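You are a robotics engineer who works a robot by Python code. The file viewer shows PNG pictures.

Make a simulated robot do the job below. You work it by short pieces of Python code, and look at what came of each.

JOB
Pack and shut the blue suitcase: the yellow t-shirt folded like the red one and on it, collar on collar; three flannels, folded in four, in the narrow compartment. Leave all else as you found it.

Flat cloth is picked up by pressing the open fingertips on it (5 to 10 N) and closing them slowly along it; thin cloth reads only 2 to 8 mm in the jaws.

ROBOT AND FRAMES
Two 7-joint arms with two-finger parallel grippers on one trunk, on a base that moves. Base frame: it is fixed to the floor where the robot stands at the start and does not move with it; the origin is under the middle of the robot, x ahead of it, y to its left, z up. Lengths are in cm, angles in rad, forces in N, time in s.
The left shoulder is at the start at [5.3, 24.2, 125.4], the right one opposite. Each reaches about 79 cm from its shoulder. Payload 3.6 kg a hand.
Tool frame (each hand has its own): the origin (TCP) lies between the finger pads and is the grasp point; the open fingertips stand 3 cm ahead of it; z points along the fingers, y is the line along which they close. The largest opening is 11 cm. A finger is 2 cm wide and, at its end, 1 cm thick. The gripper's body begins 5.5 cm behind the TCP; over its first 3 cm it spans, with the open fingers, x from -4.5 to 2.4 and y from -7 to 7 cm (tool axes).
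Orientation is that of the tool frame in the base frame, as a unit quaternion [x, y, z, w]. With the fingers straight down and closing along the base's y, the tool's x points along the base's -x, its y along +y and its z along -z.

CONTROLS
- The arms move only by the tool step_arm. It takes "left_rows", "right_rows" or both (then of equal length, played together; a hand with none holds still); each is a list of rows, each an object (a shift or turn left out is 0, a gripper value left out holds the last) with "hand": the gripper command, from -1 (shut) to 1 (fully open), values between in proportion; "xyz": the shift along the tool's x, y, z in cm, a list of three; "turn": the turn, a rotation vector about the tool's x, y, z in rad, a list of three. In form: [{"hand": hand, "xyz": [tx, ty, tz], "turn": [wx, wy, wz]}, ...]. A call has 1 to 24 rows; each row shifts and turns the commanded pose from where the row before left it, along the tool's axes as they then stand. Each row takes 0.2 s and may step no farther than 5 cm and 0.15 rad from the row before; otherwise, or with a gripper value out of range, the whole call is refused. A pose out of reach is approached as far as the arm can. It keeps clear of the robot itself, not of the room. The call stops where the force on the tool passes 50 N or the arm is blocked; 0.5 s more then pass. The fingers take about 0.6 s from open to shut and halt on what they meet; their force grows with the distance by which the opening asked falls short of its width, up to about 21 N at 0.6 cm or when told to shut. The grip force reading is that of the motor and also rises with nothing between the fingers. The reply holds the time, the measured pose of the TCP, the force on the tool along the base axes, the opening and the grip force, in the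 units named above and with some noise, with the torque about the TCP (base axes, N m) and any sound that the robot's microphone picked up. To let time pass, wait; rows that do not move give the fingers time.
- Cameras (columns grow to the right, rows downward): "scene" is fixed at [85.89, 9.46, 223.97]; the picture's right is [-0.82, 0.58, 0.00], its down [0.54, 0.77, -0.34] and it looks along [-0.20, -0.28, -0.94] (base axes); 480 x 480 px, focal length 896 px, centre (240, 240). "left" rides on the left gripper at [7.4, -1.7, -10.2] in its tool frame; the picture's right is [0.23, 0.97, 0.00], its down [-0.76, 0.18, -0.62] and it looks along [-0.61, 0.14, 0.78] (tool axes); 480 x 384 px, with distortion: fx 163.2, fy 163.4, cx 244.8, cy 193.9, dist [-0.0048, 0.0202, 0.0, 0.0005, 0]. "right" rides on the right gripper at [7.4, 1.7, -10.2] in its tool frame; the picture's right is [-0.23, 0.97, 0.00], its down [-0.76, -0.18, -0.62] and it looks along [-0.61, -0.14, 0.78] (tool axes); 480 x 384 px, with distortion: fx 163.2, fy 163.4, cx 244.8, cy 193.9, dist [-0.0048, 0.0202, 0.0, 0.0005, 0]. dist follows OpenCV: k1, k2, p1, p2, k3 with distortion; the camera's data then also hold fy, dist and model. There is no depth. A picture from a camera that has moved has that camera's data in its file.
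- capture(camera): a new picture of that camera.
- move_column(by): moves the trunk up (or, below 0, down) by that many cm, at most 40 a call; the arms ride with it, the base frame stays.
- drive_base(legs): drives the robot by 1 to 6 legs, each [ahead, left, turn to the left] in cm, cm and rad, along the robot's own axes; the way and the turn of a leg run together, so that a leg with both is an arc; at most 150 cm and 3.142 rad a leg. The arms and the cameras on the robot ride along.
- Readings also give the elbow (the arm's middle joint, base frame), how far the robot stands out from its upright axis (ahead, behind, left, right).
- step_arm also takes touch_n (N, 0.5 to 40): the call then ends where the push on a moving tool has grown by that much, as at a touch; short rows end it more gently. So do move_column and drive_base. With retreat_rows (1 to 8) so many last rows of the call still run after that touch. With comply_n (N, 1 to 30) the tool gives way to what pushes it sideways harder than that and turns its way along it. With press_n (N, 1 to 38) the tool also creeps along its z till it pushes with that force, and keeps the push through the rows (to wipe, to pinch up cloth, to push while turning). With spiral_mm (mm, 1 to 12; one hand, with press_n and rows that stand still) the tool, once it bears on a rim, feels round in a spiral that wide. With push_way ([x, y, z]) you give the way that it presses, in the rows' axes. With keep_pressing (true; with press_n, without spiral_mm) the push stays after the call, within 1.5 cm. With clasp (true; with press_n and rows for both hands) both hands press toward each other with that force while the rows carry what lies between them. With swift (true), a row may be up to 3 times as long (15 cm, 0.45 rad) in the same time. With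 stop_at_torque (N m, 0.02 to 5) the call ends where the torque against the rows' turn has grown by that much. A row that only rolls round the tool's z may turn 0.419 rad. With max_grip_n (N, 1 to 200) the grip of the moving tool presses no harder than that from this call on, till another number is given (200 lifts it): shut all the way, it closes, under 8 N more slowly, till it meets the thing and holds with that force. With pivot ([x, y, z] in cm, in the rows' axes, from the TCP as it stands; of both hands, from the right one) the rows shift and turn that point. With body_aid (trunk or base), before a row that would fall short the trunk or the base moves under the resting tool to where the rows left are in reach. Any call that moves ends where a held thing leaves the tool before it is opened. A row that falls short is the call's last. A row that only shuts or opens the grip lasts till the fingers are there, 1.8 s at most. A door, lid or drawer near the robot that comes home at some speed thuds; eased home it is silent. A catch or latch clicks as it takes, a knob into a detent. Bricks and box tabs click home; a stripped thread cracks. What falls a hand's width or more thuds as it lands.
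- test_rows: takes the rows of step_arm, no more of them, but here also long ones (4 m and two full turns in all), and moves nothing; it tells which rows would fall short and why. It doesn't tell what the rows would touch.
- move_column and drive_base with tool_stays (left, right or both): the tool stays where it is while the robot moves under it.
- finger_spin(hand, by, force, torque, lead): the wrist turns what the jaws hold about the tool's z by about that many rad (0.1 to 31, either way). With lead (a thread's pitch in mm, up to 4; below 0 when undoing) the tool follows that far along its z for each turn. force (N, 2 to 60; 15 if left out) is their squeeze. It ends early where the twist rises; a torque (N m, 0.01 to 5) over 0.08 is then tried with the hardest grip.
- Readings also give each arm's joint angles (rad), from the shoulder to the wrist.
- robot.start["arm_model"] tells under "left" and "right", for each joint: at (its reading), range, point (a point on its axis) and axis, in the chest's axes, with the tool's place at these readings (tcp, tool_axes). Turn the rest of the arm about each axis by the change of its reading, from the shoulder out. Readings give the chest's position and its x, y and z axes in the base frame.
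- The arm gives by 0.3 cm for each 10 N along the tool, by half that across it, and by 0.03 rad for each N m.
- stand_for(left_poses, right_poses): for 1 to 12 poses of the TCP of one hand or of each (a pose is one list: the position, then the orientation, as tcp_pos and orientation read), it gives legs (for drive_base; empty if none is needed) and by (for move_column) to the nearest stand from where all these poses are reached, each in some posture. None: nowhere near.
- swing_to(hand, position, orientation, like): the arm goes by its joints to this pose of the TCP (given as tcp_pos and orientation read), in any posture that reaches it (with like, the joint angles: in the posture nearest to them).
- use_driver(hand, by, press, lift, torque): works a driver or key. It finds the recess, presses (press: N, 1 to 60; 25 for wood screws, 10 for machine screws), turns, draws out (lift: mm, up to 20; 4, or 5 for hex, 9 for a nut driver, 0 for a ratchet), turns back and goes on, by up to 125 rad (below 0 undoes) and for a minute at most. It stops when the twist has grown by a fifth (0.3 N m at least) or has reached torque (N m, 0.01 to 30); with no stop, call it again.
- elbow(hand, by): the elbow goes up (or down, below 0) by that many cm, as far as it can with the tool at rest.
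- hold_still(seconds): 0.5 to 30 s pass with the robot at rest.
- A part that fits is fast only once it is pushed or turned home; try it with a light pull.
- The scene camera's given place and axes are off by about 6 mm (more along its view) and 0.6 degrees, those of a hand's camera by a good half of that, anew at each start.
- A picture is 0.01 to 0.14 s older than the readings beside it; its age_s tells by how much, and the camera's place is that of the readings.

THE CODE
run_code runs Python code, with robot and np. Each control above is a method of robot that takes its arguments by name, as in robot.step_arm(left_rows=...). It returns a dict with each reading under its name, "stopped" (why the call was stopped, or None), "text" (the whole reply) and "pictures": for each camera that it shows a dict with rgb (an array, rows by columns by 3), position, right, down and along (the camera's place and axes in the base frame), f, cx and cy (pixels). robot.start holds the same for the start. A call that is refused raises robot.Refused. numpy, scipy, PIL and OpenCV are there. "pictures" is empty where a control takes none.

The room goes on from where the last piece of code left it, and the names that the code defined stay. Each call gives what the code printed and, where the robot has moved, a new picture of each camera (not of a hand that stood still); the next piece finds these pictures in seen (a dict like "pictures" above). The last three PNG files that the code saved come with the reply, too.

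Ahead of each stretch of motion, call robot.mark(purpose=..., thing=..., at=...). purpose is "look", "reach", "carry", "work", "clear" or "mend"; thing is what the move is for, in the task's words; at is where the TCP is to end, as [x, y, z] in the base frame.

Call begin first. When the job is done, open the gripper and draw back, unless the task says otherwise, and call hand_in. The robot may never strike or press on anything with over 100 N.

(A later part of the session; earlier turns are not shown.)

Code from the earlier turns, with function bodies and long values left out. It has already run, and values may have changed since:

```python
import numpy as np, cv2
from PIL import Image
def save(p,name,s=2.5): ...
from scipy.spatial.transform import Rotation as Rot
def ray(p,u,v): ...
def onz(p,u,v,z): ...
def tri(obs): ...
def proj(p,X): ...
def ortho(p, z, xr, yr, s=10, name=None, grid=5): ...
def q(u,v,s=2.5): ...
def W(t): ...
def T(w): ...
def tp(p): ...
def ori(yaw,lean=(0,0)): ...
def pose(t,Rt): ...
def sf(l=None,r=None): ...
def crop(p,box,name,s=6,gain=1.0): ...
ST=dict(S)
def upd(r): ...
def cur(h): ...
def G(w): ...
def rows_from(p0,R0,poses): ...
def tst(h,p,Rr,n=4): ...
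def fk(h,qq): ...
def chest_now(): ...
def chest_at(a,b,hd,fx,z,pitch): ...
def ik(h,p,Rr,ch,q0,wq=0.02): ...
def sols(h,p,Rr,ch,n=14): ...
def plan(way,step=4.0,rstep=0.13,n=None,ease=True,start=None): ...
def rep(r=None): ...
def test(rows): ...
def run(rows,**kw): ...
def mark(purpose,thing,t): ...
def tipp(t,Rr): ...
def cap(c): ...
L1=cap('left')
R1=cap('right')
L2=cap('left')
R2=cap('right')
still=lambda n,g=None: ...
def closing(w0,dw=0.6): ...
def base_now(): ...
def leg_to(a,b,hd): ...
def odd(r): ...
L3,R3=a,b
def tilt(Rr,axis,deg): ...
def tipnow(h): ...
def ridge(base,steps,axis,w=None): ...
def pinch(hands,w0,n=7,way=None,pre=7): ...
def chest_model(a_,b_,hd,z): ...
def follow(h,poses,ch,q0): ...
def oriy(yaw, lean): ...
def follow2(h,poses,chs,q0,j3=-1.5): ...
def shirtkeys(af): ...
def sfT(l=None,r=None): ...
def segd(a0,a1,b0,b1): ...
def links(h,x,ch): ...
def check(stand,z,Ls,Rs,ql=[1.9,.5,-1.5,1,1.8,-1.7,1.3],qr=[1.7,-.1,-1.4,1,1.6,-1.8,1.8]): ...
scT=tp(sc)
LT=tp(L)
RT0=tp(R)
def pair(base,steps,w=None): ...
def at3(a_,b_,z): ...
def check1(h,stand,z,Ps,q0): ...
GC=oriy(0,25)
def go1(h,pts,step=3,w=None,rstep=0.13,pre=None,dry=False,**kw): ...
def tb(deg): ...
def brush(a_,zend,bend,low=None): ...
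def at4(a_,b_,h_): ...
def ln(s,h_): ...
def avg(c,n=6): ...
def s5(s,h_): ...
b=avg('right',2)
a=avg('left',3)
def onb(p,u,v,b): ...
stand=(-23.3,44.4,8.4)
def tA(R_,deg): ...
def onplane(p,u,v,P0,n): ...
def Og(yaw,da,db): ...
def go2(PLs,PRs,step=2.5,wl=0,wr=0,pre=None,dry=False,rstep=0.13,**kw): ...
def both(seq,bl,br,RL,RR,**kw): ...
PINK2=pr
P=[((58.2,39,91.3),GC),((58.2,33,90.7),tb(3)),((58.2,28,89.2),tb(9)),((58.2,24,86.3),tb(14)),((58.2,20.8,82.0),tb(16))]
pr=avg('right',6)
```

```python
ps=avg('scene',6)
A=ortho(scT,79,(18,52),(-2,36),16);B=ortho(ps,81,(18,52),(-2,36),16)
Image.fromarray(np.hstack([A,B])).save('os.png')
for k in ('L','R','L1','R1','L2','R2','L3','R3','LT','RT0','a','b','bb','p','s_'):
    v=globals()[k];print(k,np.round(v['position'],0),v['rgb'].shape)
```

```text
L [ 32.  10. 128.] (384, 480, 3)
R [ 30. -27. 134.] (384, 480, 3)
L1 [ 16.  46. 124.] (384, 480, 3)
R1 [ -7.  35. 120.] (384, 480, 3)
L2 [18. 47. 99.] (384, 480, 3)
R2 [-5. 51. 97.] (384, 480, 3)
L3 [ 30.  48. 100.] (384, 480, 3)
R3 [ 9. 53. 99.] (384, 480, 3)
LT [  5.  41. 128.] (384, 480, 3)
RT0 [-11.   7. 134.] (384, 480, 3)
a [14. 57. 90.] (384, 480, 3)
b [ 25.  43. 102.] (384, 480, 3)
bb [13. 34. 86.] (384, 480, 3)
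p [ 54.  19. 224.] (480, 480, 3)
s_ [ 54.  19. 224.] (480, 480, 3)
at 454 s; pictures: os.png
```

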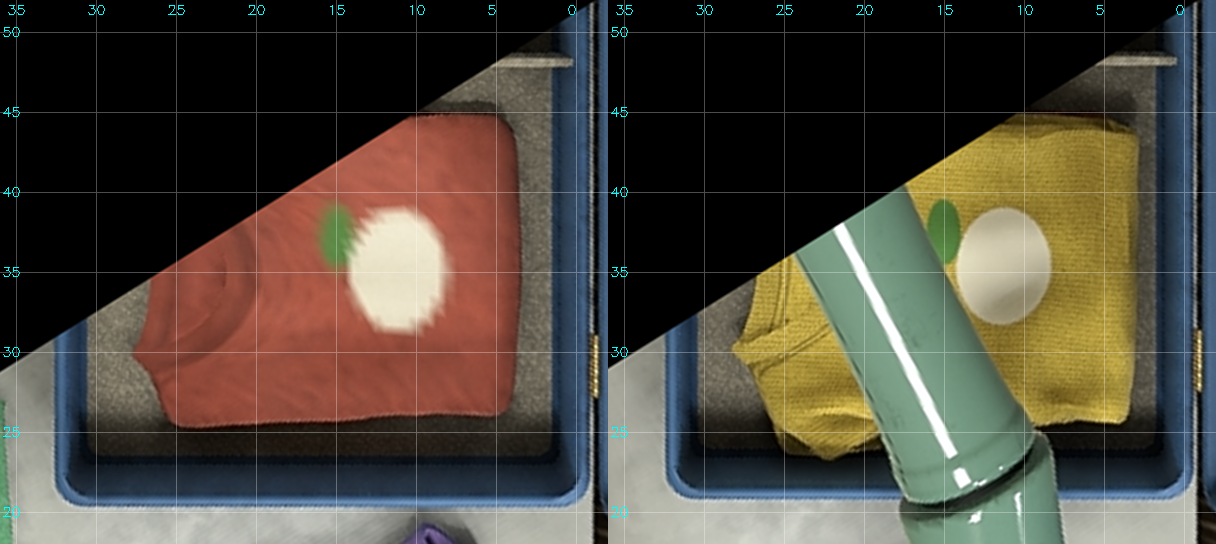

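```python
Image.fromarray(ps['rgb'][220:480,20:280]).resize((1040,1040),Image.BICUBIC).save('s.png')
Image.fromarray(np.vstack([np.hstack([LT['rgb'],RT0['rgb']]),np.hstack([L1['rgb'],R1['rgb']]),np.hstack([L2['rgb'],R2['rgb']])])).save('m.png')
Image.fromarray(np.vstack([np.hstack([L3['rgb'],R3['rgb']]),np.hstack([a['rgb'],b['rgb']])])).save('m2.png')
```

```text
at 454 s; pictures: s.png, m.png, m2.png
```

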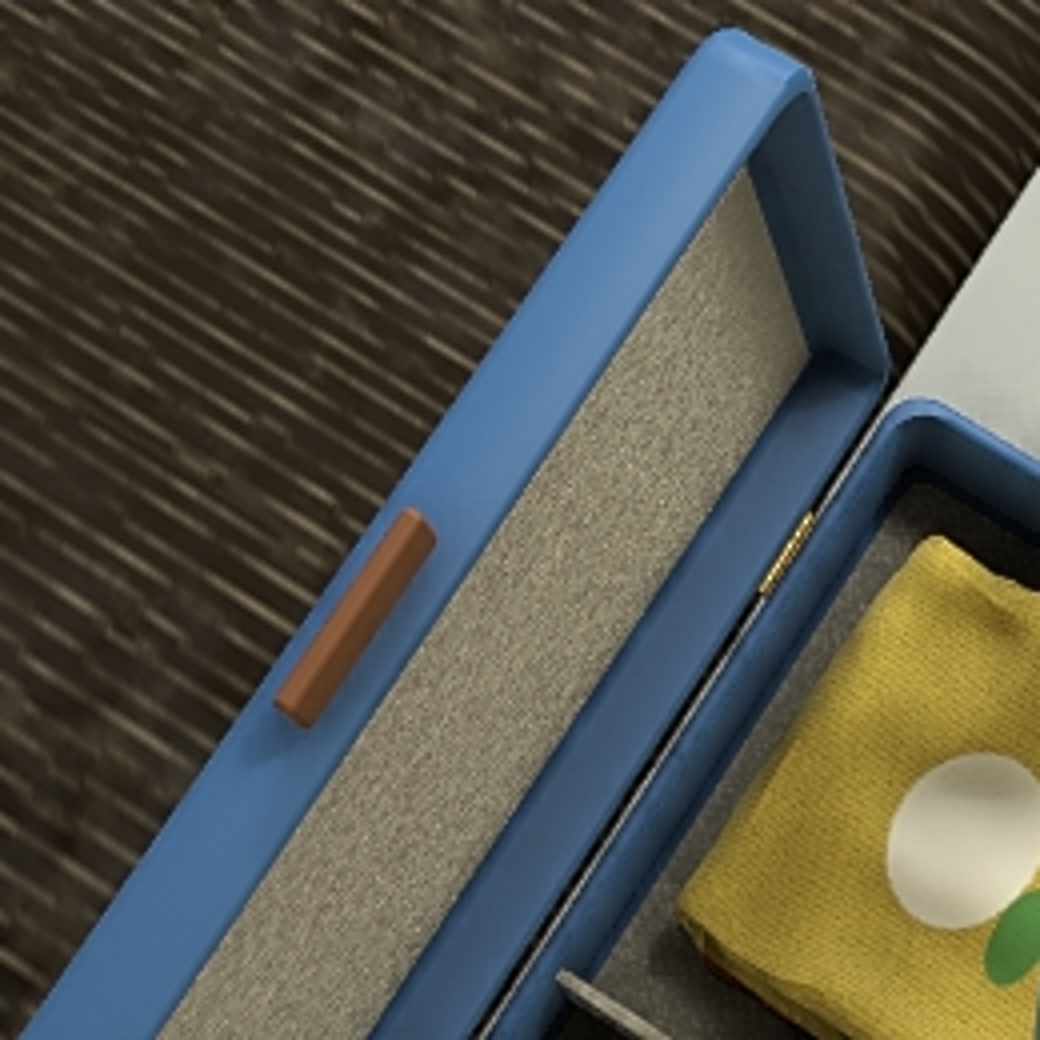

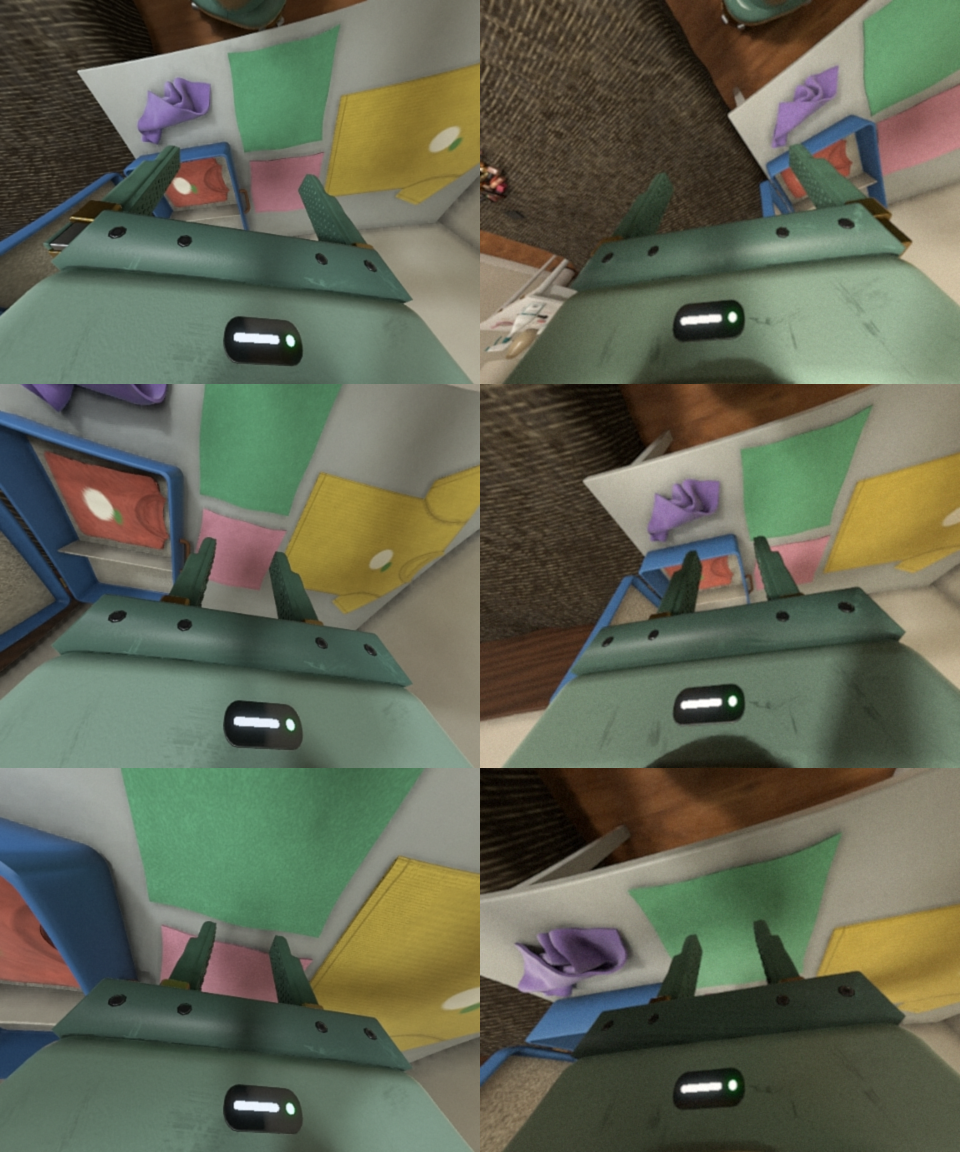

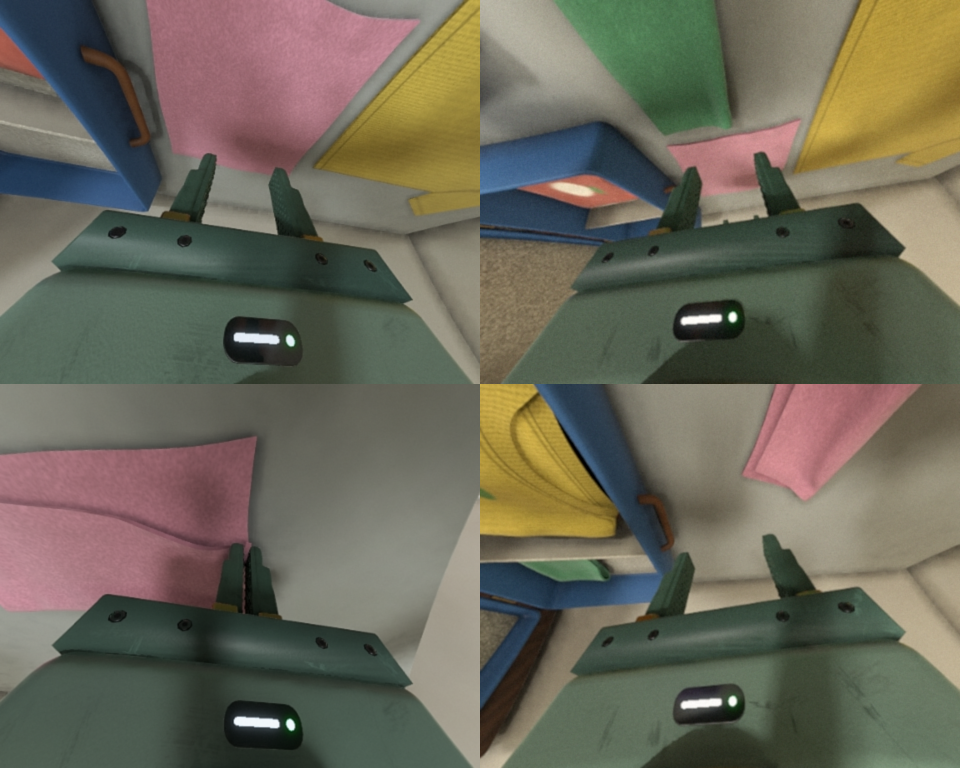

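```python
ps=avg('scene',16)
im=ps['rgb'][335:415,75:145].astype(float);im=np.clip((im-20)*1.6,0,255).astype(np.uint8)
Image.fromarray(im).resize((910,1040),Image.BICUBIC).save('s.png')
def ona(p,u,v,a_):
    o,d=ray(p,u,v); return (o+d*(a_-o[0])/d[0]).round(1)
S=lambda u,v:(20+u/4-0.375,220+v/4-0.375)
for nm,uv in dict(rim_top_near=(812,72),outer_top_near=(725,27),rim_bot_near=(891,372),base_corner=(915,398),hingeA=(812,515),hingeB=(763,595)).items():
    print(nm,ona(ps,*S(*uv),22.4),onz(ps,*S(*uv),85.4).round(1),onz(ps,*S(*uv),117).round(1))
for nm,uv in dict(rim1=(600,362),rim2=(300,815),out1=(520,315),out2=(150,855),base_rim1=(700,685),base_rim2=(520,985)).items():
    print(nm,[onz(ps,*S(*uv),z).round(1) for z in (85.4,115,117)])
print(ps['position'])
```

```text
rim_top_near [ 22.4  -3.4 117.6] [ 12.7 -10.2  85.4] [ 22.2  -3.5 117. ]
outer_top_near [ 22.4  -6.7 117. ] [ 13.  -14.3  85.4] [ 22.4  -6.7 117. ]
rim_bot_near [22.4 -0.3 87.8] [21.8 -0.7 85.4] [ 29.3   3.9 117. ]
base_corner [22.4  0.8 86. ] [22.3  0.7 85.4] [ 29.6   4.9 117. ]
hingeA [22.4 -4.7 53.1] [28.4 -0.2 85.4] [ 34.4   4.2 117. ]
hingeB [22.4 -8.6 24.6] [32.2 -0.1 85.4] [ 37.2   4.3 117. ]
rim1 [array([ 27.7, -10.8,  85.4]), array([ 33.4,  -4.4, 115. ]), array([ 33.8,  -3.9, 117. ])]
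rim2 [array([ 48.7, -10.6,  85.4]), array([ 49.9,  -4.2, 115. ]), array([ 50. ,  -3.8, 117. ])]
out1 [array([ 27.7, -14.6,  85.4]), array([ 33.4,  -7.4, 115. ]), array([ 33.8,  -6.9, 117. ])]
out2 [array([ 53. , -14.6,  85.4]), array([ 53.3,  -7.4, 115. ]), array([ 53.3,  -6.9, 117. ])]
base_rim1 [array([36.4, -0.3, 85.4]), array([ 40.3,   3.9, 115. ]), array([ 40.5,   4.1, 117. ])]
base_rim2 [array([49.5,  0.1, 85.4]), array([ 50.6,   4.2, 115. ]), array([ 50.6,   4.5, 117. ])]
[ 54.37444207  19.18837537 223.97      ]
at 454 s; pictures: s.png
```

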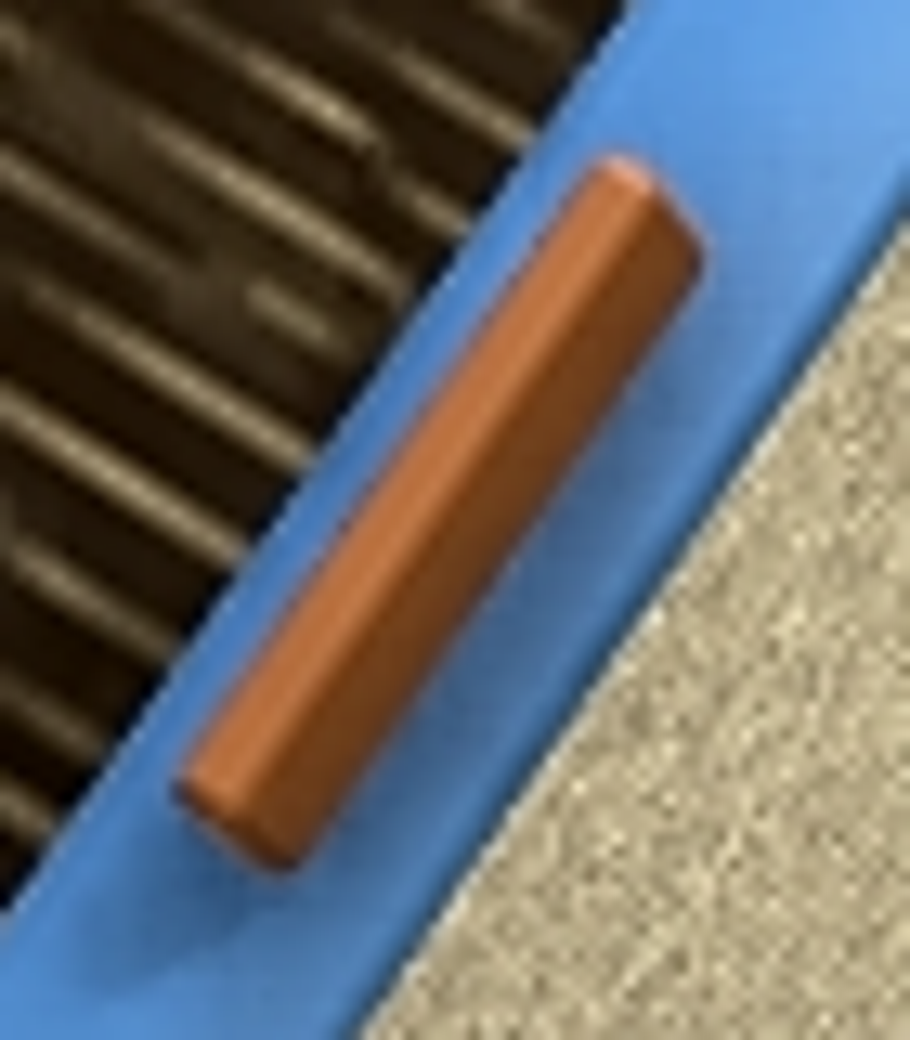

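```python
Z=lambda u,v:(75+u/13-0.46,335+v/13-0.46)
for nm,uv,z in [('top near',(622,175),119.4),('top far',(205,800),119.4),('base near in',(703,255),117.3),('base far in',(288,870),117.3)]: print(nm,onz(ps,*Z(*uv),z).round(2))
HB,HZ,RW,NO,AT=0.3,85.4,32.6,1.9,44.3
def lidpose(phi,dr=0,back=0,th=40,dn=0):
    f=np.radians(phi);t=np.radians(th);r=np.array([0,np.cos(f),np.sin(f)]);n=np.array([0,-np.sin(f),np.cos(f)]);A=np.array([1.,0,0])
    z=np.cos(t)*A-np.sin(t)*r;x=np.sin(t)*A+np.cos(t)*r;y=np.cross(z,x)
    tip=np.array([AT+0.8,HB,HZ])+(RW+1.2+dr)*r+(NO+dn)*n-back*z
    return tip,Rot.from_matrix(np.array([x,y,z]).T)
P=[((48,20,105),Og(60,25,0)),((41,12,118),Og(120,40,0)),((38.5,2,126),Og(165,48,3)),lidpose(96.4,back=7),lidpose(96.4)]+[lidpose(f) for f in (80,60,45,30,15,0)]+[lidpose(0,back=6)]
check1('right',stand,104.8,P,ST['right_joint angles'])
for t,R_ in P[2:5]: print(np.round(t,1),R_.as_matrix().round(2).T.tolist())
```

```text
top near [ 41.09  -5.61 119.4 ]
top far [ 47.79  -5.53 119.4 ]
base near in [ 41.05  -5.03 117.3 ]
base far in [ 47.78  -5.02 117.3 ]
right (-23.3, 44.4, 8.4) 104.8
   [ 48  20 105] [ 2.26  0.82 -1.5   1.33  2.14 -1.99  0.26] 0.0 [ 17.   5. 113.]
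   [ 41  12 118] [ 2.58  1.06 -1.5   1.54  2.2  -2.09 -0.8 ] 0.0 [  9.  -1. 116.]
   [ 38.   2. 126.] [ 2.77  1.13 -1.5   1.28  2.22 -2.11 -1.89] 0.0 [  6.  -3. 117.]
   [ 40.  -6. 123.] [ 2.73  1.22 -1.5   1.12  2.15 -1.97 -2.41] 0.0 [  5.  -4. 115.]
   [ 45.  -5. 119.] [ 2.57  1.2  -1.5   1.09  2.05 -1.74 -2.53] 0.0 [  7.  -4. 113.]
   [ 45.   4. 119.] [ 2.54  1.14 -1.5   1.47  1.87 -1.85 -2.25] 0.0 [  8.  -3. 114.]
   [ 45.  16. 116.] [ 2.41  0.95 -1.5   1.75  1.74 -2.12 -1.9 ] 0.0 [ 13.   2. 115.]
   [ 45.  23. 111.] [ 2.23  0.75 -1.5   1.85  1.72 -2.45 -1.63] 0.0 [ 18.   7. 113.]
   [ 45.  29. 104.] [ 2.05  0.55 -1.58  1.84  1.82 -2.86 -1.3 ] 0.0 [ 22.  13. 109.]
   [45. 32. 96.] [ 2.06  0.33 -1.95  1.74  1.83 -2.86 -1.15] 0.0 [ 23.  19. 109.]
   [45. 34. 87.] [ 1.92  0.13 -2.21  1.53  1.79 -2.86 -1.11] 0.0 [ 24.  25. 104.]
   [41. 38. 87.] [ 2.06 -0.1  -2.39  1.58  2.16 -2.86 -0.87] 0.0 [ 22.  32. 108.]
[ 38.5   2.  126. ] [[0.65, -0.28, 0.71], [-0.15, -0.96, -0.24], [0.74, 0.05, -0.67]]
[ 39.7  -5.9 123.2] [[0.64, -0.09, 0.76], [-0.0, -0.99, -0.11], [0.77, 0.07, -0.64]]
[ 45.1  -5.4 118.8] [[0.64, -0.09, 0.76], [-0.0, -0.99, -0.11], [0.77, 0.07, -0.64]]
at 454 s; pictures: none, as the robot has not moved
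```

```python
def lidp(phi,th,pit=0,**k):
    t,R_=lidpose(phi,th=th,**k);return t,R_*Rot.from_rotvec([np.radians(pit),0,0])
for th,pit in [(30,0),(30,15),(30,-15),(26,0)]:
    P2=[lidp(96.4,40)]+[lidp(f,th,pit*min(1,(96-f)/40)) for f in (70,50,35,20,10,0)]
    print(th,pit,P2[-1][1].apply([0,0,1]).round(2));check1('right',stand,104.8,P2,[2.57,1.2,-1.5,1.09,2.05,-1.74,-2.53])
tcp,Rm,pts=fk('right',np.array(ST['right_joint angles']));print(np.round(pts,1),tcp.round(1),Rm.round(2))
```

```text
30 0 [ 0.87 -0.5   0.  ]
right (-23.3, 44.4, 8.4) 104.8
   [ 45.  -5. 119.] [ 2.57  1.2  -1.5   1.09  2.05 -1.74 -2.53] 0.0 [  7.  -4. 113.]
   [ 45.  10. 118.] [ 2.46  1.17 -1.5   1.79  1.6  -1.74 -2.13] 0.0 [  9.  -3. 113.]
   [ 45.  21. 113.] [ 2.27  0.92 -1.5   1.98  1.48 -2.11 -1.84] 0.0 [ 15.   2. 113.]
   [ 45.  27. 106.] [ 2.05  0.72 -1.5   2.01  1.43 -2.47 -1.65] 0.0 [ 20.   8. 109.]
   [45. 31. 99.] [ 1.76  0.54 -1.5   1.93  1.3  -2.77 -1.59] 0.0 [ 22.  13. 101.]
   [45. 33. 93.] [ 1.57  0.45 -1.5   1.84  1.02 -2.76 -1.75] 0.0 [22. 15. 96.]
   [45. 34. 87.] [ 1.38  0.39 -1.5   1.7   0.62 -2.6  -2.01] 0.0 [20. 17. 90.]
30 15 [ 0.84 -0.48 -0.26]
right (-23.3, 44.4, 8.4) 104.8
   [ 45.  -5. 119.] [ 2.57  1.2  -1.5   1.09  2.05 -1.74 -2.53] 0.0 [  7.  -4. 113.]
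   [ 45.  10. 118.] [ 2.48  1.21 -1.5   1.71  1.75 -1.62 -2.33] 0.0 [  8.  -4. 112.]
   [ 45.  21. 113.] [ 2.35  1.01 -1.5   1.9   1.63 -1.83 -2.13] 0.0 [ 13.   0. 113.]
   [ 45.  27. 106.] [ 2.16  0.8  -1.5   1.97  1.53 -2.12 -1.92] 0.0 [ 18.   5. 111.]
   [45. 31. 99.] [ 1.91  0.61 -1.5   1.95  1.43 -2.46 -1.79] 0.0 [ 22.  11. 105.]
   [45. 33. 93.] [ 1.71  0.5  -1.5   1.88  1.31 -2.62 -1.79] 0.0 [ 22.  14. 100.]
   [45. 34. 87.] [ 1.52  0.42 -1.5   1.77  1.06 -2.64 -1.91] 0.0 [21. 16. 94.]
30 -15 [ 0.84 -0.48  0.26]
right (-23.3, 44.4, 8.4) 104.8
   [ 45.  -5. 119.] [ 2.57  1.2  -1.5   1.09  2.05 -1.74 -2.53] 0.0 [  7.  -4. 113.]
   [ 45.  10. 118.] [ 2.42  1.12 -1.5   1.84  1.5  -1.91 -1.94] 0.0 [ 10.  -2. 113.]
   [ 45.  21. 113.] [ 2.16  0.82 -1.5   1.98  1.41 -2.47 -1.55] 0.0 [ 18.   5. 111.]
   [ 45.  27. 106.] [ 1.97  0.63 -1.57  1.96  1.45 -2.86 -1.32] 0.0 [ 21.  10. 107.]
   [45. 31. 99.] [ 1.57  0.47 -1.44  1.85  0.91 -2.86 -1.66] 0.0 [22. 15. 96.]
   [45. 33. 93.] [ 1.44  0.41 -1.5   1.72  0.56 -2.69 -1.88] 0.0 [21. 17. 92.]
   [45. 34. 87.] [ 1.27  0.37 -1.5   1.56  0.17 -2.46 -2.12] 0.0 [18. 18. 87.]
26 0 [ 0.9  -0.44  0.  ]
right (-23.3, 44.4, 8.4) 104.8
   [ 45.  -5. 119.] [ 2.57  1.2  -1.5   1.09  2.05 -1.74 -2.53] 0.0 [  7.  -4. 113.]
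   [ 45.  10. 118.] [ 2.44  1.21 -1.5   1.84  1.52 -1.65 -2.15] 0.0 [  8.  -4. 112.]
   [ 45.  21. 113.] [ 2.26  0.97 -1.5   2.03  1.38 -2.02 -1.88] 0.0 [ 14.   1. 112.]
   [ 45.  27. 106.] [ 2.03  0.76 -1.5   2.06  1.3  -2.36 -1.74] 0.0 [ 19.   7. 108.]
   [45. 31. 99.] [ 1.75  0.58 -1.5   1.99  1.12 -2.61 -1.73] 0.0 [ 22.  12. 101.]
   [45. 33. 93.] [ 1.55  0.5  -1.5   1.89  0.85 -2.6  -1.89] 0.0 [21. 14. 95.]
   [45. 34. 87.] [ 1.37  0.44 -1.5   1.76  0.51 -2.47 -2.12] 0.0 [20. 16. 90.]
[[  1.9 -17.4   0. ]
 [  1.9 -24.2   0. ]
 [  8.9 -28.4   4.7]
 [ 26.3 -35.9  15.8]
 [ 34.7 -35.9  20.7]
 [ 51.3 -30.2  29.3]
 [ 54.2 -30.4  24.6]] [ 61.3 -30.9  13.1] [[-0.84  0.14  0.52]
 [ 0.14  0.99 -0.03]
 [-0.52  0.04 -0.85]]
at 454 s; pictures: none, as the robot has not moved
```

```python
for z in (118,124):
  for th,pit in [(33,10)]:
    P2=[((46,18,116),Og(70,30,0)),((40,6,125),Og(150,48,0)),lidp(96.4,36,back=7),lidp(96.4,36)]+[lidp(f,th,pit*min(1,(96-f)/40)) for f in (70,50,35,20,10,0)]+[lidp(0,th,pit,back=6)]
    print(th,pit);check1('right',stand,z,P2,ST['right_joint angles'])
    ch=chest_model(*stand,z)
    x=follow2('right',[(tipp(*P2[-2]),P2[-2][1])],[ch],[1.3,0.4,-1.5,1.3,1.0,-2.2,-1.9])[0][0];print([v.round(0) for v in links('right',x,ch)])
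```

```text
33 10
right (-23.3, 44.4, 8.4) 118
   [ 46  18 116] [ 2.04  0.85 -1.5   1.34  1.96 -1.8  -0.03] 0.0 [ 12.   4. 125.]
   [ 40   6 125] [ 2.25  1.26 -1.5   1.65  1.87 -1.68 -1.6 ] 0.0 [  2.  -5. 124.]
   [ 39.  -6. 123.] [ 2.21  1.48 -1.5   1.49  1.9  -1.39 -2.54] 0.0 [ -3.  -8. 121.]
   [ 45.  -5. 119.] [ 2.05  1.37 -1.5   1.33  1.84 -1.19 -2.65] 0.0 [  0.  -7. 121.]
   [ 45.  10. 118.] [ 1.98  1.22 -1.5   1.79  1.39 -1.39 -2.21] 0.0 [  4.  -5. 121.]
   [ 45.  21. 113.] [ 1.83  0.94 -1.5   1.88  1.22 -1.74 -1.98] 0.0 [ 11.   1. 120.]
   [ 45.  27. 106.] [ 1.63  0.7  -1.5   1.82  1.09 -2.04 -1.87] 0.0 [ 16.   8. 116.]
   [45. 31. 99.] [ 1.41  0.47 -1.5   1.63  0.86 -2.2  -1.92] 0.0 [ 17.  14. 109.]
   [45. 33. 93.] [ 1.26  0.34 -1.5   1.43  0.64 -2.18 -2.03] 0.0 [ 16.  18. 104.]
   [45. 34. 87.] [ 1.13  0.2  -1.5   1.16  0.38 -2.06 -2.15] 0.0 [ 14.  22. 100.]
   [40. 37. 87.] [ 1.07  0.17 -1.5   1.29  0.49 -2.33 -2.01] 0.0 [12. 23. 99.]
[array([-13.,  22., 118.]), array([ 14.,  22., 100.]), array([27., 46., 91.]), array([43., 36., 88.])]
33 10
right (-23.3, 44.4, 8.4) 124
   [ 46  18 116] [ 1.86  0.85 -1.5   1.34  1.83 -1.65 -0.08] 0.0 [ 11.   3. 128.]
   [ 40   6 125] [ 2.04  1.3  -1.5   1.71  1.72 -1.5  -1.62] 0.0 [  0.  -6. 128.]
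   [ 39.  -6. 123.] [ 1.97  1.51 -1.5   1.53  1.81 -1.17 -2.59] 0.0 [ -5.  -9. 125.]
   [ 45.  -5. 119.] [ 1.83  1.37 -1.5   1.34  1.78 -0.99 -2.7 ] 0.0 [ -1.  -7. 125.]
   [ 45.  10. 118.] [ 1.77  1.21 -1.5   1.77  1.21 -1.24 -2.18] 0.0 [  3.  -5. 125.]
   [ 45.  21. 113.] [ 1.63  0.92 -1.5   1.83  1.04 -1.63 -1.97] 0.0 [ 10.   2. 123.]
   [ 45.  27. 106.] [ 1.45  0.65 -1.5   1.71  0.89 -1.91 -1.91] 0.0 [ 14.   9. 118.]
   [45. 31. 99.] [ 1.25  0.4  -1.5   1.44  0.65 -2.   -1.99] 0.0 [ 14.  16. 112.]
   [45. 33. 93.] [ 1.12  0.24 -1.5   1.17  0.43 -1.94 -2.08] 0.0 [ 13.  21. 108.]
   [45. 34. 87.] [ 1.01  0.03 -1.5   0.74  0.17 -1.75 -2.17] 0.0 [ 10.  27. 105.]
   [40. 37. 87.] [ 0.95  0.04 -1.5   0.94  0.26 -2.01 -2.07] 0.0 [  9.  26. 103.]
[array([-14.,  21., 124.]), array([ 10.,  27., 105.]), array([27., 46., 91.]), array([43., 36., 88.])]
at 454 s; pictures: none, as the robot has not moved
```

```python
t0,R0_=lidp(96.4,36,back=7)
mark('reach','lid of the blue suitcase',tuple(tipp(t0,R0_)))
r=upd(robot.move_column(by=16));rep(r)
pr=avg('right',3);TOP=pr
ortho(pr,81,(18,72),(-4,40),16,'or.png')
P=[((46,18,118),Og(70,30,0)),((40,6,125),Og(150,48,0)),(t0,R0_)]
go1('right',P,step=3.5,w=4,dry=True)
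```

```text
left: p[ 26.4  79.  108.6] tip[ 27.1  78.1 105.8] z[ 0.21 -0.31 -0.93] yaw-55 w4.99 g0.1 F[ 0.3 -0.4 -1.1] el[ -4.  95. 118.] q[ 1.52  0.93 -1.13  1.6   2.23 -1.85  0.13]
right: p[ 49.9  23.6 121.6] tip[ 50.9  23.6 118.8] z[ 0.34  0.01 -0.94] yaw-1 w4.03 g0.1 F[0.7 1.1 0.1] el[ 16.  20. 130.] q[ 1.99  0.28 -1.37  0.38  1.97 -1.93  0.86]
base[-23.3  44.4] hd8.4 chest[-18.9  44.9 120.8] pitch0.130 travel[-32.2, 44.1] t456.4 stopped:None
test 28 rows: every row is in reach
at 456 s; pictures: scene, right, left, or.png
```

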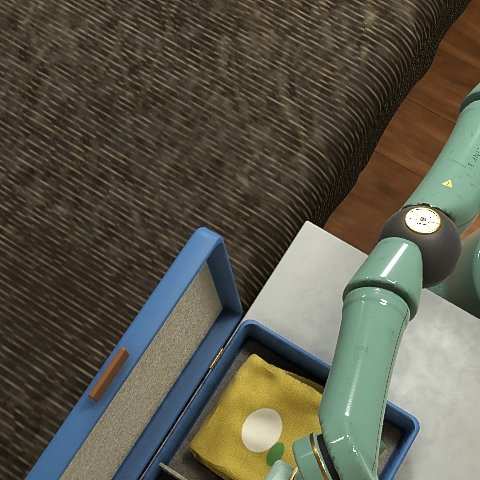

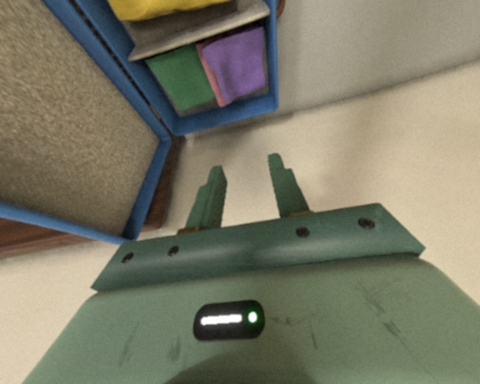

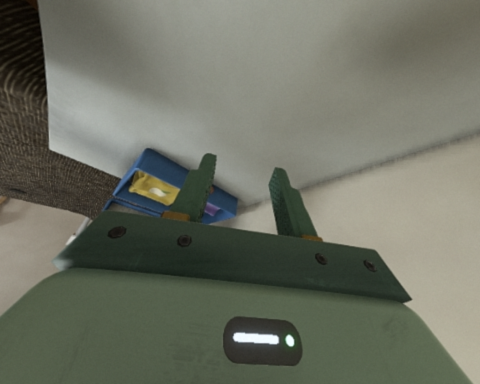

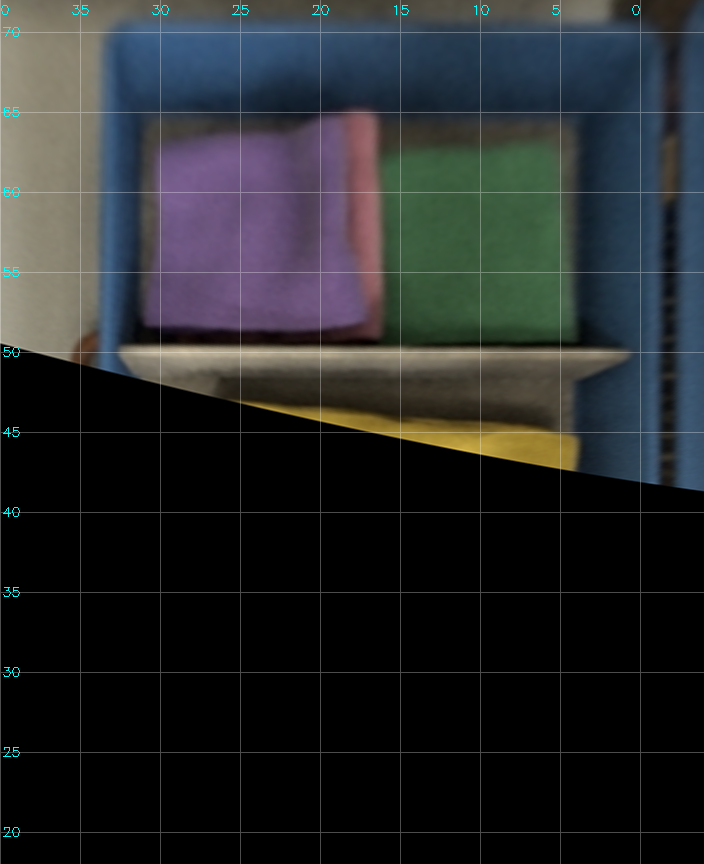

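```python
P=[((46,17,122),Og(70,33,0)),((40.5,5,125.5),Og(150,48,0)),(t0,R0_)]
go1('right',P,step=3.5,w=4,rstep=0.14)
pr=avg('right',4);ps=avg('scene',4)
Image.fromarray(pr['rgb']).resize((1200,960),Image.BICUBIC).save('r.png')
```

```text
test 26 rows: every row is in reach
["right joints allow a turn about the tool's z of: [3.316, -2.618]"]
["right joints allow a turn about the tool's z of: [5.411, -0.349]"]
left: p[ 26.3  79.  108.7] tip[ 26.9  78.1 105.9] z[ 0.21 -0.31 -0.93] yaw-55 w4.99 g0.1 F[ 0.5 -0.1 -0.7] el[ -4.  95. 118.] q[ 1.52  0.93 -1.13  1.6   2.23 -1.85  0.14]
right: p[ 37.   -6.2 124.8] tip[ 39.4  -6.  123. ] z[ 0.81  0.07 -0.58] yaw171 w4.03 g0.0 F[ 0.5  2.2 -0.1] el[ -4.  -8. 122.] q[ 1.57  1.47 -0.92  1.5   1.84 -1.35 -2.56]
base[-23.3  44.4] hd8.4 chest[-19.   44.8 120.7] pitch0.130 travel[-32.2, 44.1] t462.6 stopped:None
at 463 s; pictures: scene, right, r.png
```

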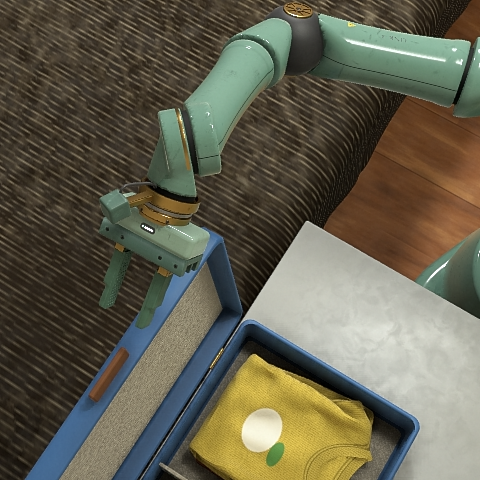

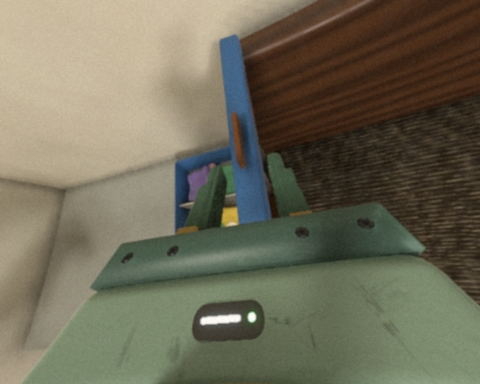

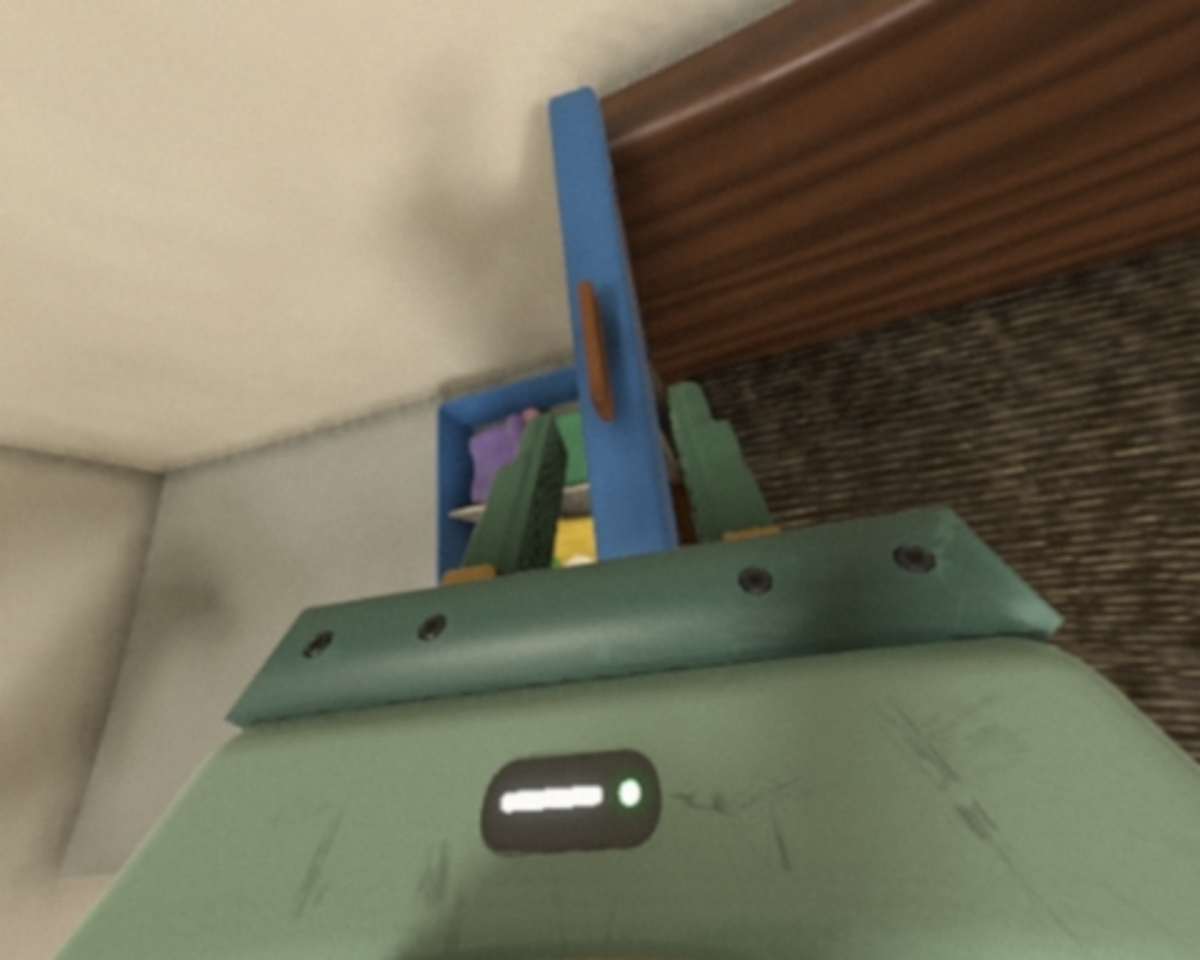

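```python
pr=avg('right',8);LID1=pr
Image.fromarray(pr['rgb'][100:180,205:275]).resize((910,1040),Image.BICUBIC).save('r.png')
Rp=lambda u,v:(u/2.5-0.3,v/2.5-0.3)
print('far top',tri([(pr,*Rp(585,282)),(ps,*Z(205,800))]),ona(pr,*Rp(585,282),47.8))
print('near base',tri([(pr,*Rp(607,420)),(ps,*Z(680,235))]),ona(pr,*Rp(607,420),41.0))
print('far corners',ona(pr,*Rp(551,100),66.8),ona(pr,*Rp(593,88),66.8))
for z in (117,117.5,118): print(z,[onz(pr,*Rp(*uv),z).round(1) for uv in [(596,560),(678,545),(575,350),(645,340),(551,100),(593,88)]])
# fingers in the scene picture
p_,R_=cur('right')
for s in(-1,1):
    X=p_+R_.apply([0,s*2.5,3]);print(X.round(1),np.round(proj(ps,X),1))
Image.fromarray(ps['rgb'][260:340,85:165]).resize((800,800),Image.BICUBIC).save('s.png')
ortho(TOP,85.4,(40,72),(-6,38),20,'or.png')
```

```text
far top (array([ 47.85,  -5.06, 121.  ]), [0.11, 0.11]) [ 47.8  -5.  121. ]
near base (array([ 41.26,  -4.78, 119.54]), [0.03, 0.03]) [ 41.   -4.9 120. ]
far corners [ 66.8  -3.2 117.3] [ 66.8  -6.2 116.8]
117 [array([ 35.2,  -2.6, 117. ]), array([ 35.3,  -6.7, 117. ]), array([ 47.3,  -2.8, 117. ]), array([ 46.6,  -6.8, 117. ]), array([ 67.3,  -3.2, 117. ]), array([ 66.5,  -6.2, 117. ])]
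117.5 [array([ 35.2,  -2.7, 117.5]), array([ 35.3,  -6.8, 117.5]), array([ 46.9,  -2.9, 117.5]), array([ 46.2,  -6.9, 117.5]), array([ 66.4,  -3.3, 117.5]), array([ 65.7,  -6.3, 117.5])]
118 [array([ 35.1,  -2.9, 118. ]), array([ 35.2,  -6.8, 118. ]), array([ 46.5,  -3.1, 118. ]), array([ 45.9,  -6.9, 118. ]), array([ 65.5,  -3.5, 118. ]), array([ 64.8,  -6.4, 118. ])]
[ 39.4  -3.5 123.3] [141.8 337.7]
[ 39.4  -8.4 122.7] [106.8 317. ]
at 463 s; pictures: r.png, s.png, or.png
```

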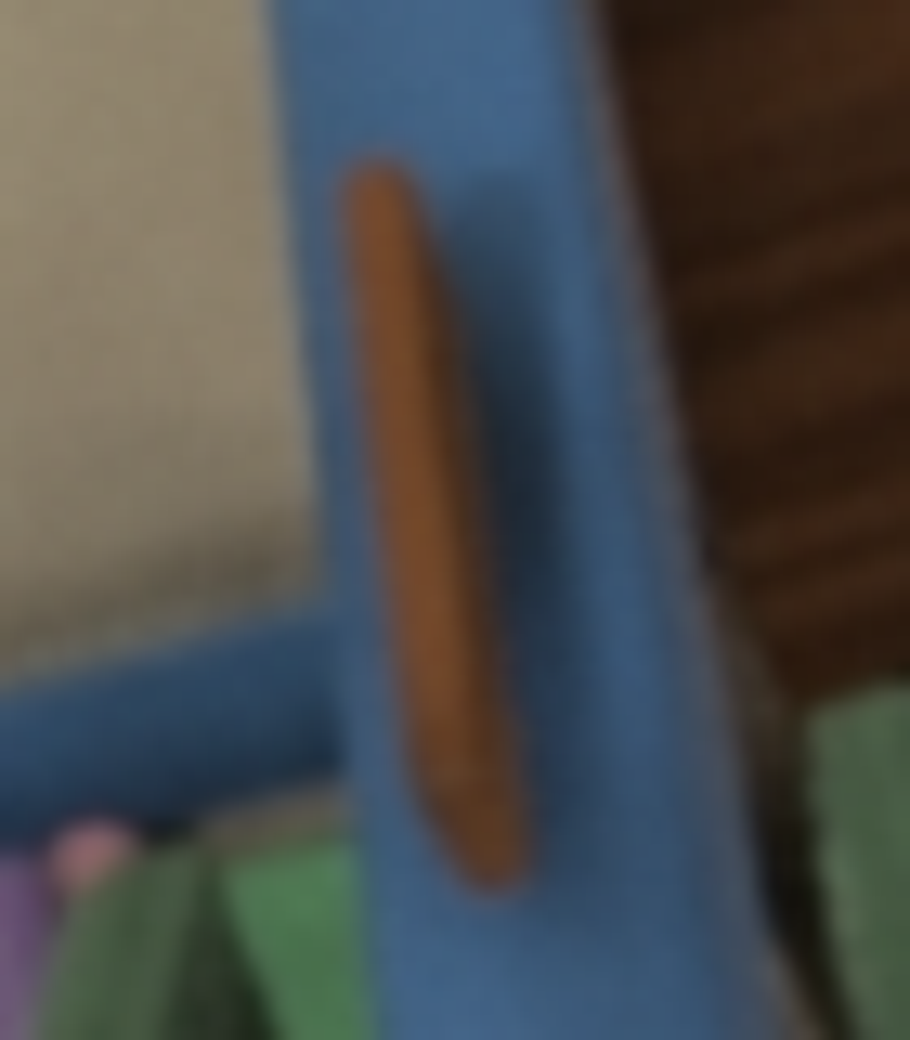

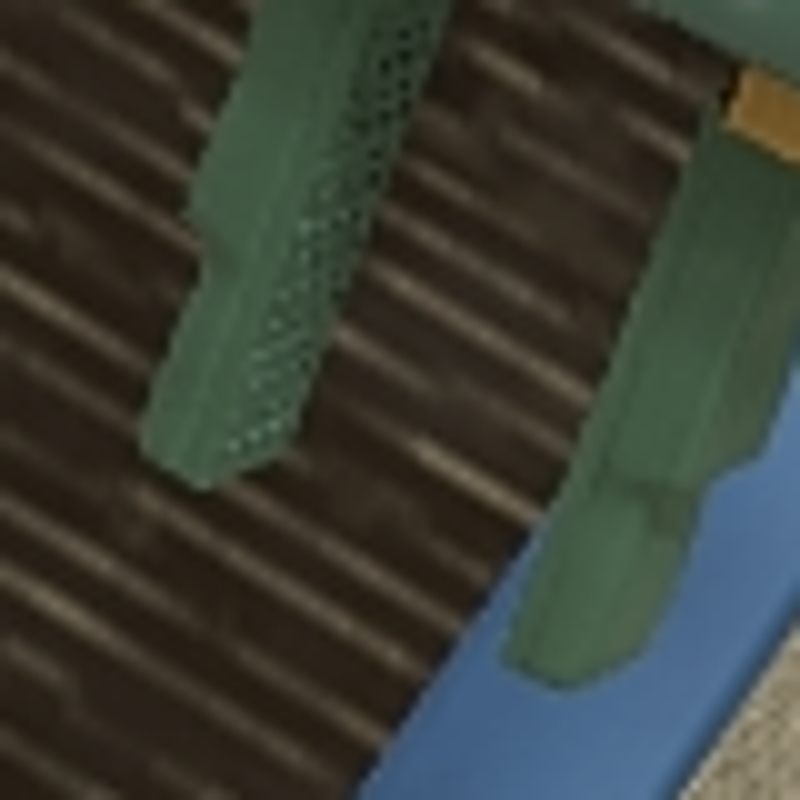

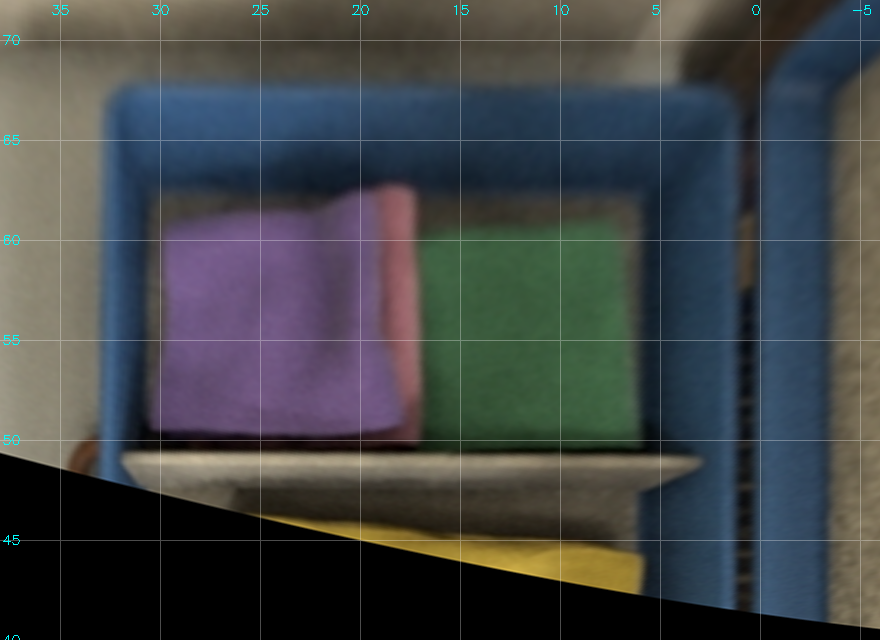

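```python
HB,HZ,RW,NO,AT=0.6,85.4,32.35,1.65,45.5
t1,R1_=lidp(96,36)
mark('reach','lid of the blue suitcase',tuple(tipp(t1,R1_)))
r=go1('right',[lidp(96,36,back=3.5),(t1,R1_)],step=1.5,w=3,touch_n=4)
pr=avg('right',3)
Image.fromarray(pr['rgb'][60:240,150:340]).resize((950,900),Image.BICUBIC).save('r.png')
```

```text
test 7 rows: every row is in reach
["right joints allow a turn about the tool's z of: [5.585, -0.349]"]
left: p[ 26.3  79.  108.7] tip[ 26.9  78.  105.9] z[ 0.21 -0.31 -0.93] yaw-55 w4.99 g0.1 F[ 0.3 -0.4 -1. ] el[ -4.  95. 118.] q[ 1.52  0.93 -1.13  1.6   2.23 -1.85  0.14]
right: p[ 43.9  -4.7 120.3] tip[ 46.3  -4.5 118.6] z[ 0.81  0.06 -0.59] yaw172 w3.02 g0.1 F[ 0.7  1.9 -0.3] el[  2.  -6. 121.] q[ 1.55  1.28 -0.98  1.3   1.7  -1.22 -2.64]
base[-23.3  44.4] hd8.4 chest[-19.   44.8 120.8] pitch0.130 travel[-32.2, 44.1] t466.4 stopped:None
at 466 s; pictures: scene, right, r.png
```

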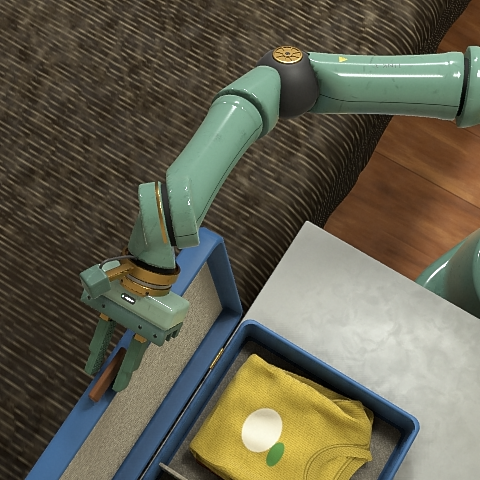

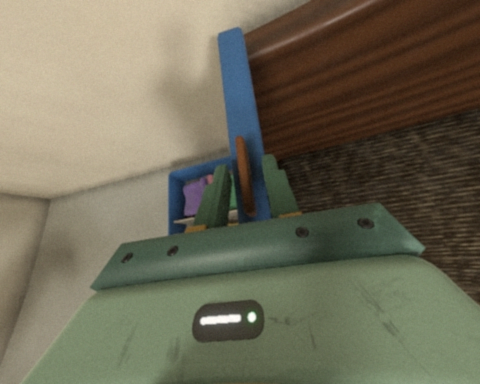

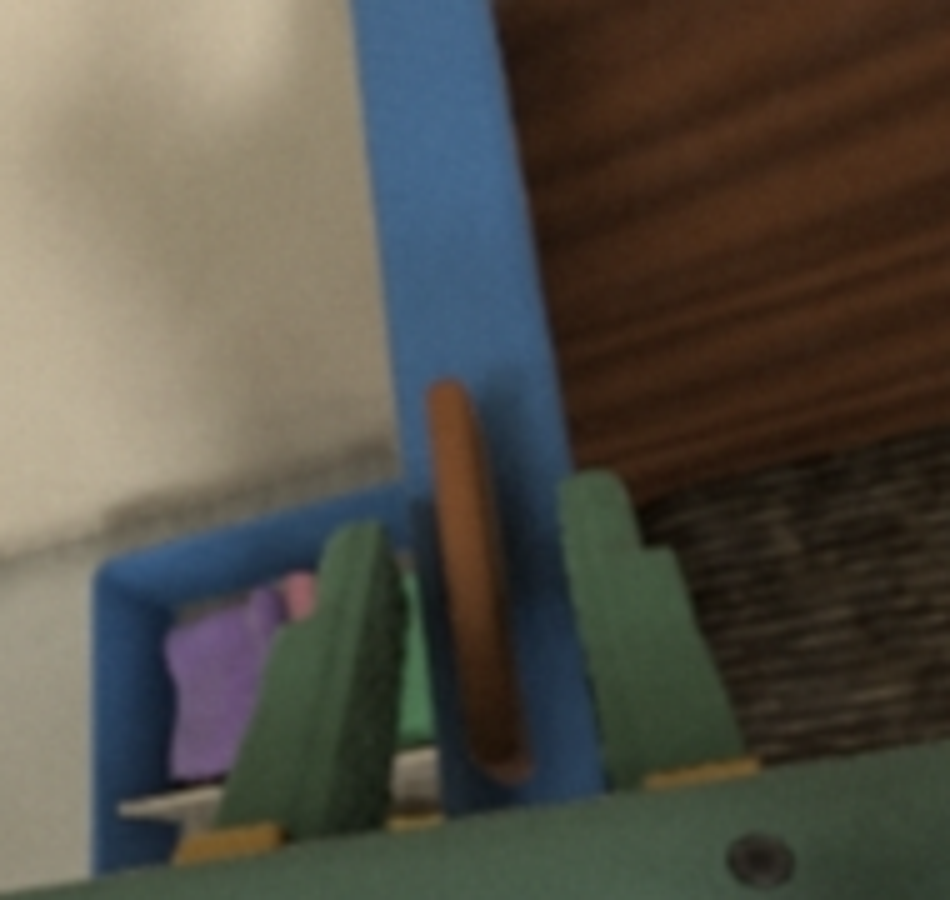

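```python
print('far top',tri([(LID1,205+375/13-0.46,100+160/13-0.46),(pr,150+447/5-0.4,60+380/5-0.4)]))
print('near base',tri([(LID1,205+495/13-0.46,100+892/13-0.46),(pr,150+505/5-0.4,60+782/5-0.4)]))
def arc(f0,f1,n=None,dr=0):
    fs=np.linspace(f0,f1,n or int(abs(f1-f0)/6)+2)[1:]
    return [lidp(f,36-3*min(1,(96-f)/40),8*min(1,max(0,(80-f)/50)),dr=dr) for f in fs]
go1('right',arc(96,0),step=2.5,w=1.3,dry=True)
```

```text
far top (array([ 48.66,  -4.73, 120.2 ]), [0.01, 0.01])
near base (array([ 42.05,  -4.22, 117.75]), [0.07, 0.07])
test 27 rows: every row is in reach
at 466 s; pictures: scene
```

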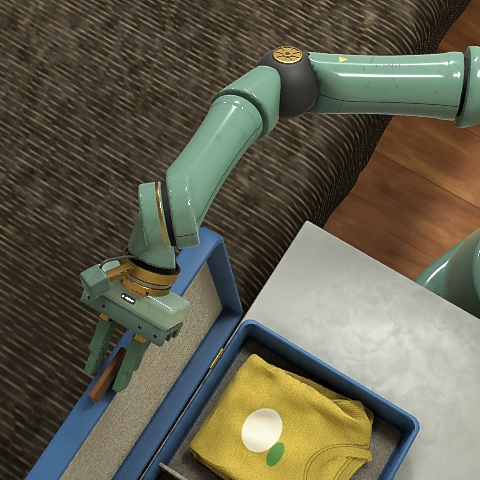

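```python
t2,R2_=arc(96,66,dr=0.3)[-1]
mark('work','lid of the blue suitcase',tuple(tipp(t2,R2_)))
r=go1('right',arc(96,66,dr=0.3),step=1.6,w=1.3,pre=still(2,G(1.3)),touch_n=9)
pr=avg('right',3)
Image.fromarray(pr['rgb'][60:240,150:340]).resize((950,900),Image.BICUBIC).save('r.png')
```

```text
test 16 rows: every row is in reach
["right joints allow a turn about the tool's z of: [6.283, -0.873]"]
left: p[ 26.3  79.  108.7] tip[ 26.9  78.  106. ] z[ 0.21 -0.31 -0.93] yaw-55 w4.99 g0.0 F[ 0.5 -0.4 -0.9] el[ -4.  95. 118.] q[ 1.52  0.93 -1.13  1.6   2.23 -1.85  0.14]
right: p[ 43.9  13.4 118.5] tip[ 46.4  12.8 117. ] z[ 0.83 -0.2  -0.52] yaw-148 w1.32 g0.1 F[0.9 2.2 0.1] el[  8.  -2. 120.] q[ 1.59  1.04 -1.17  1.76  1.17 -1.61 -2.1 ]
base[-23.3  44.4] hd8.4 chest[-19.   44.8 120.8] pitch0.130 travel[-32.2, 44.1] t474.8 stopped:None
at 475 s; pictures: scene, right, r.png
```

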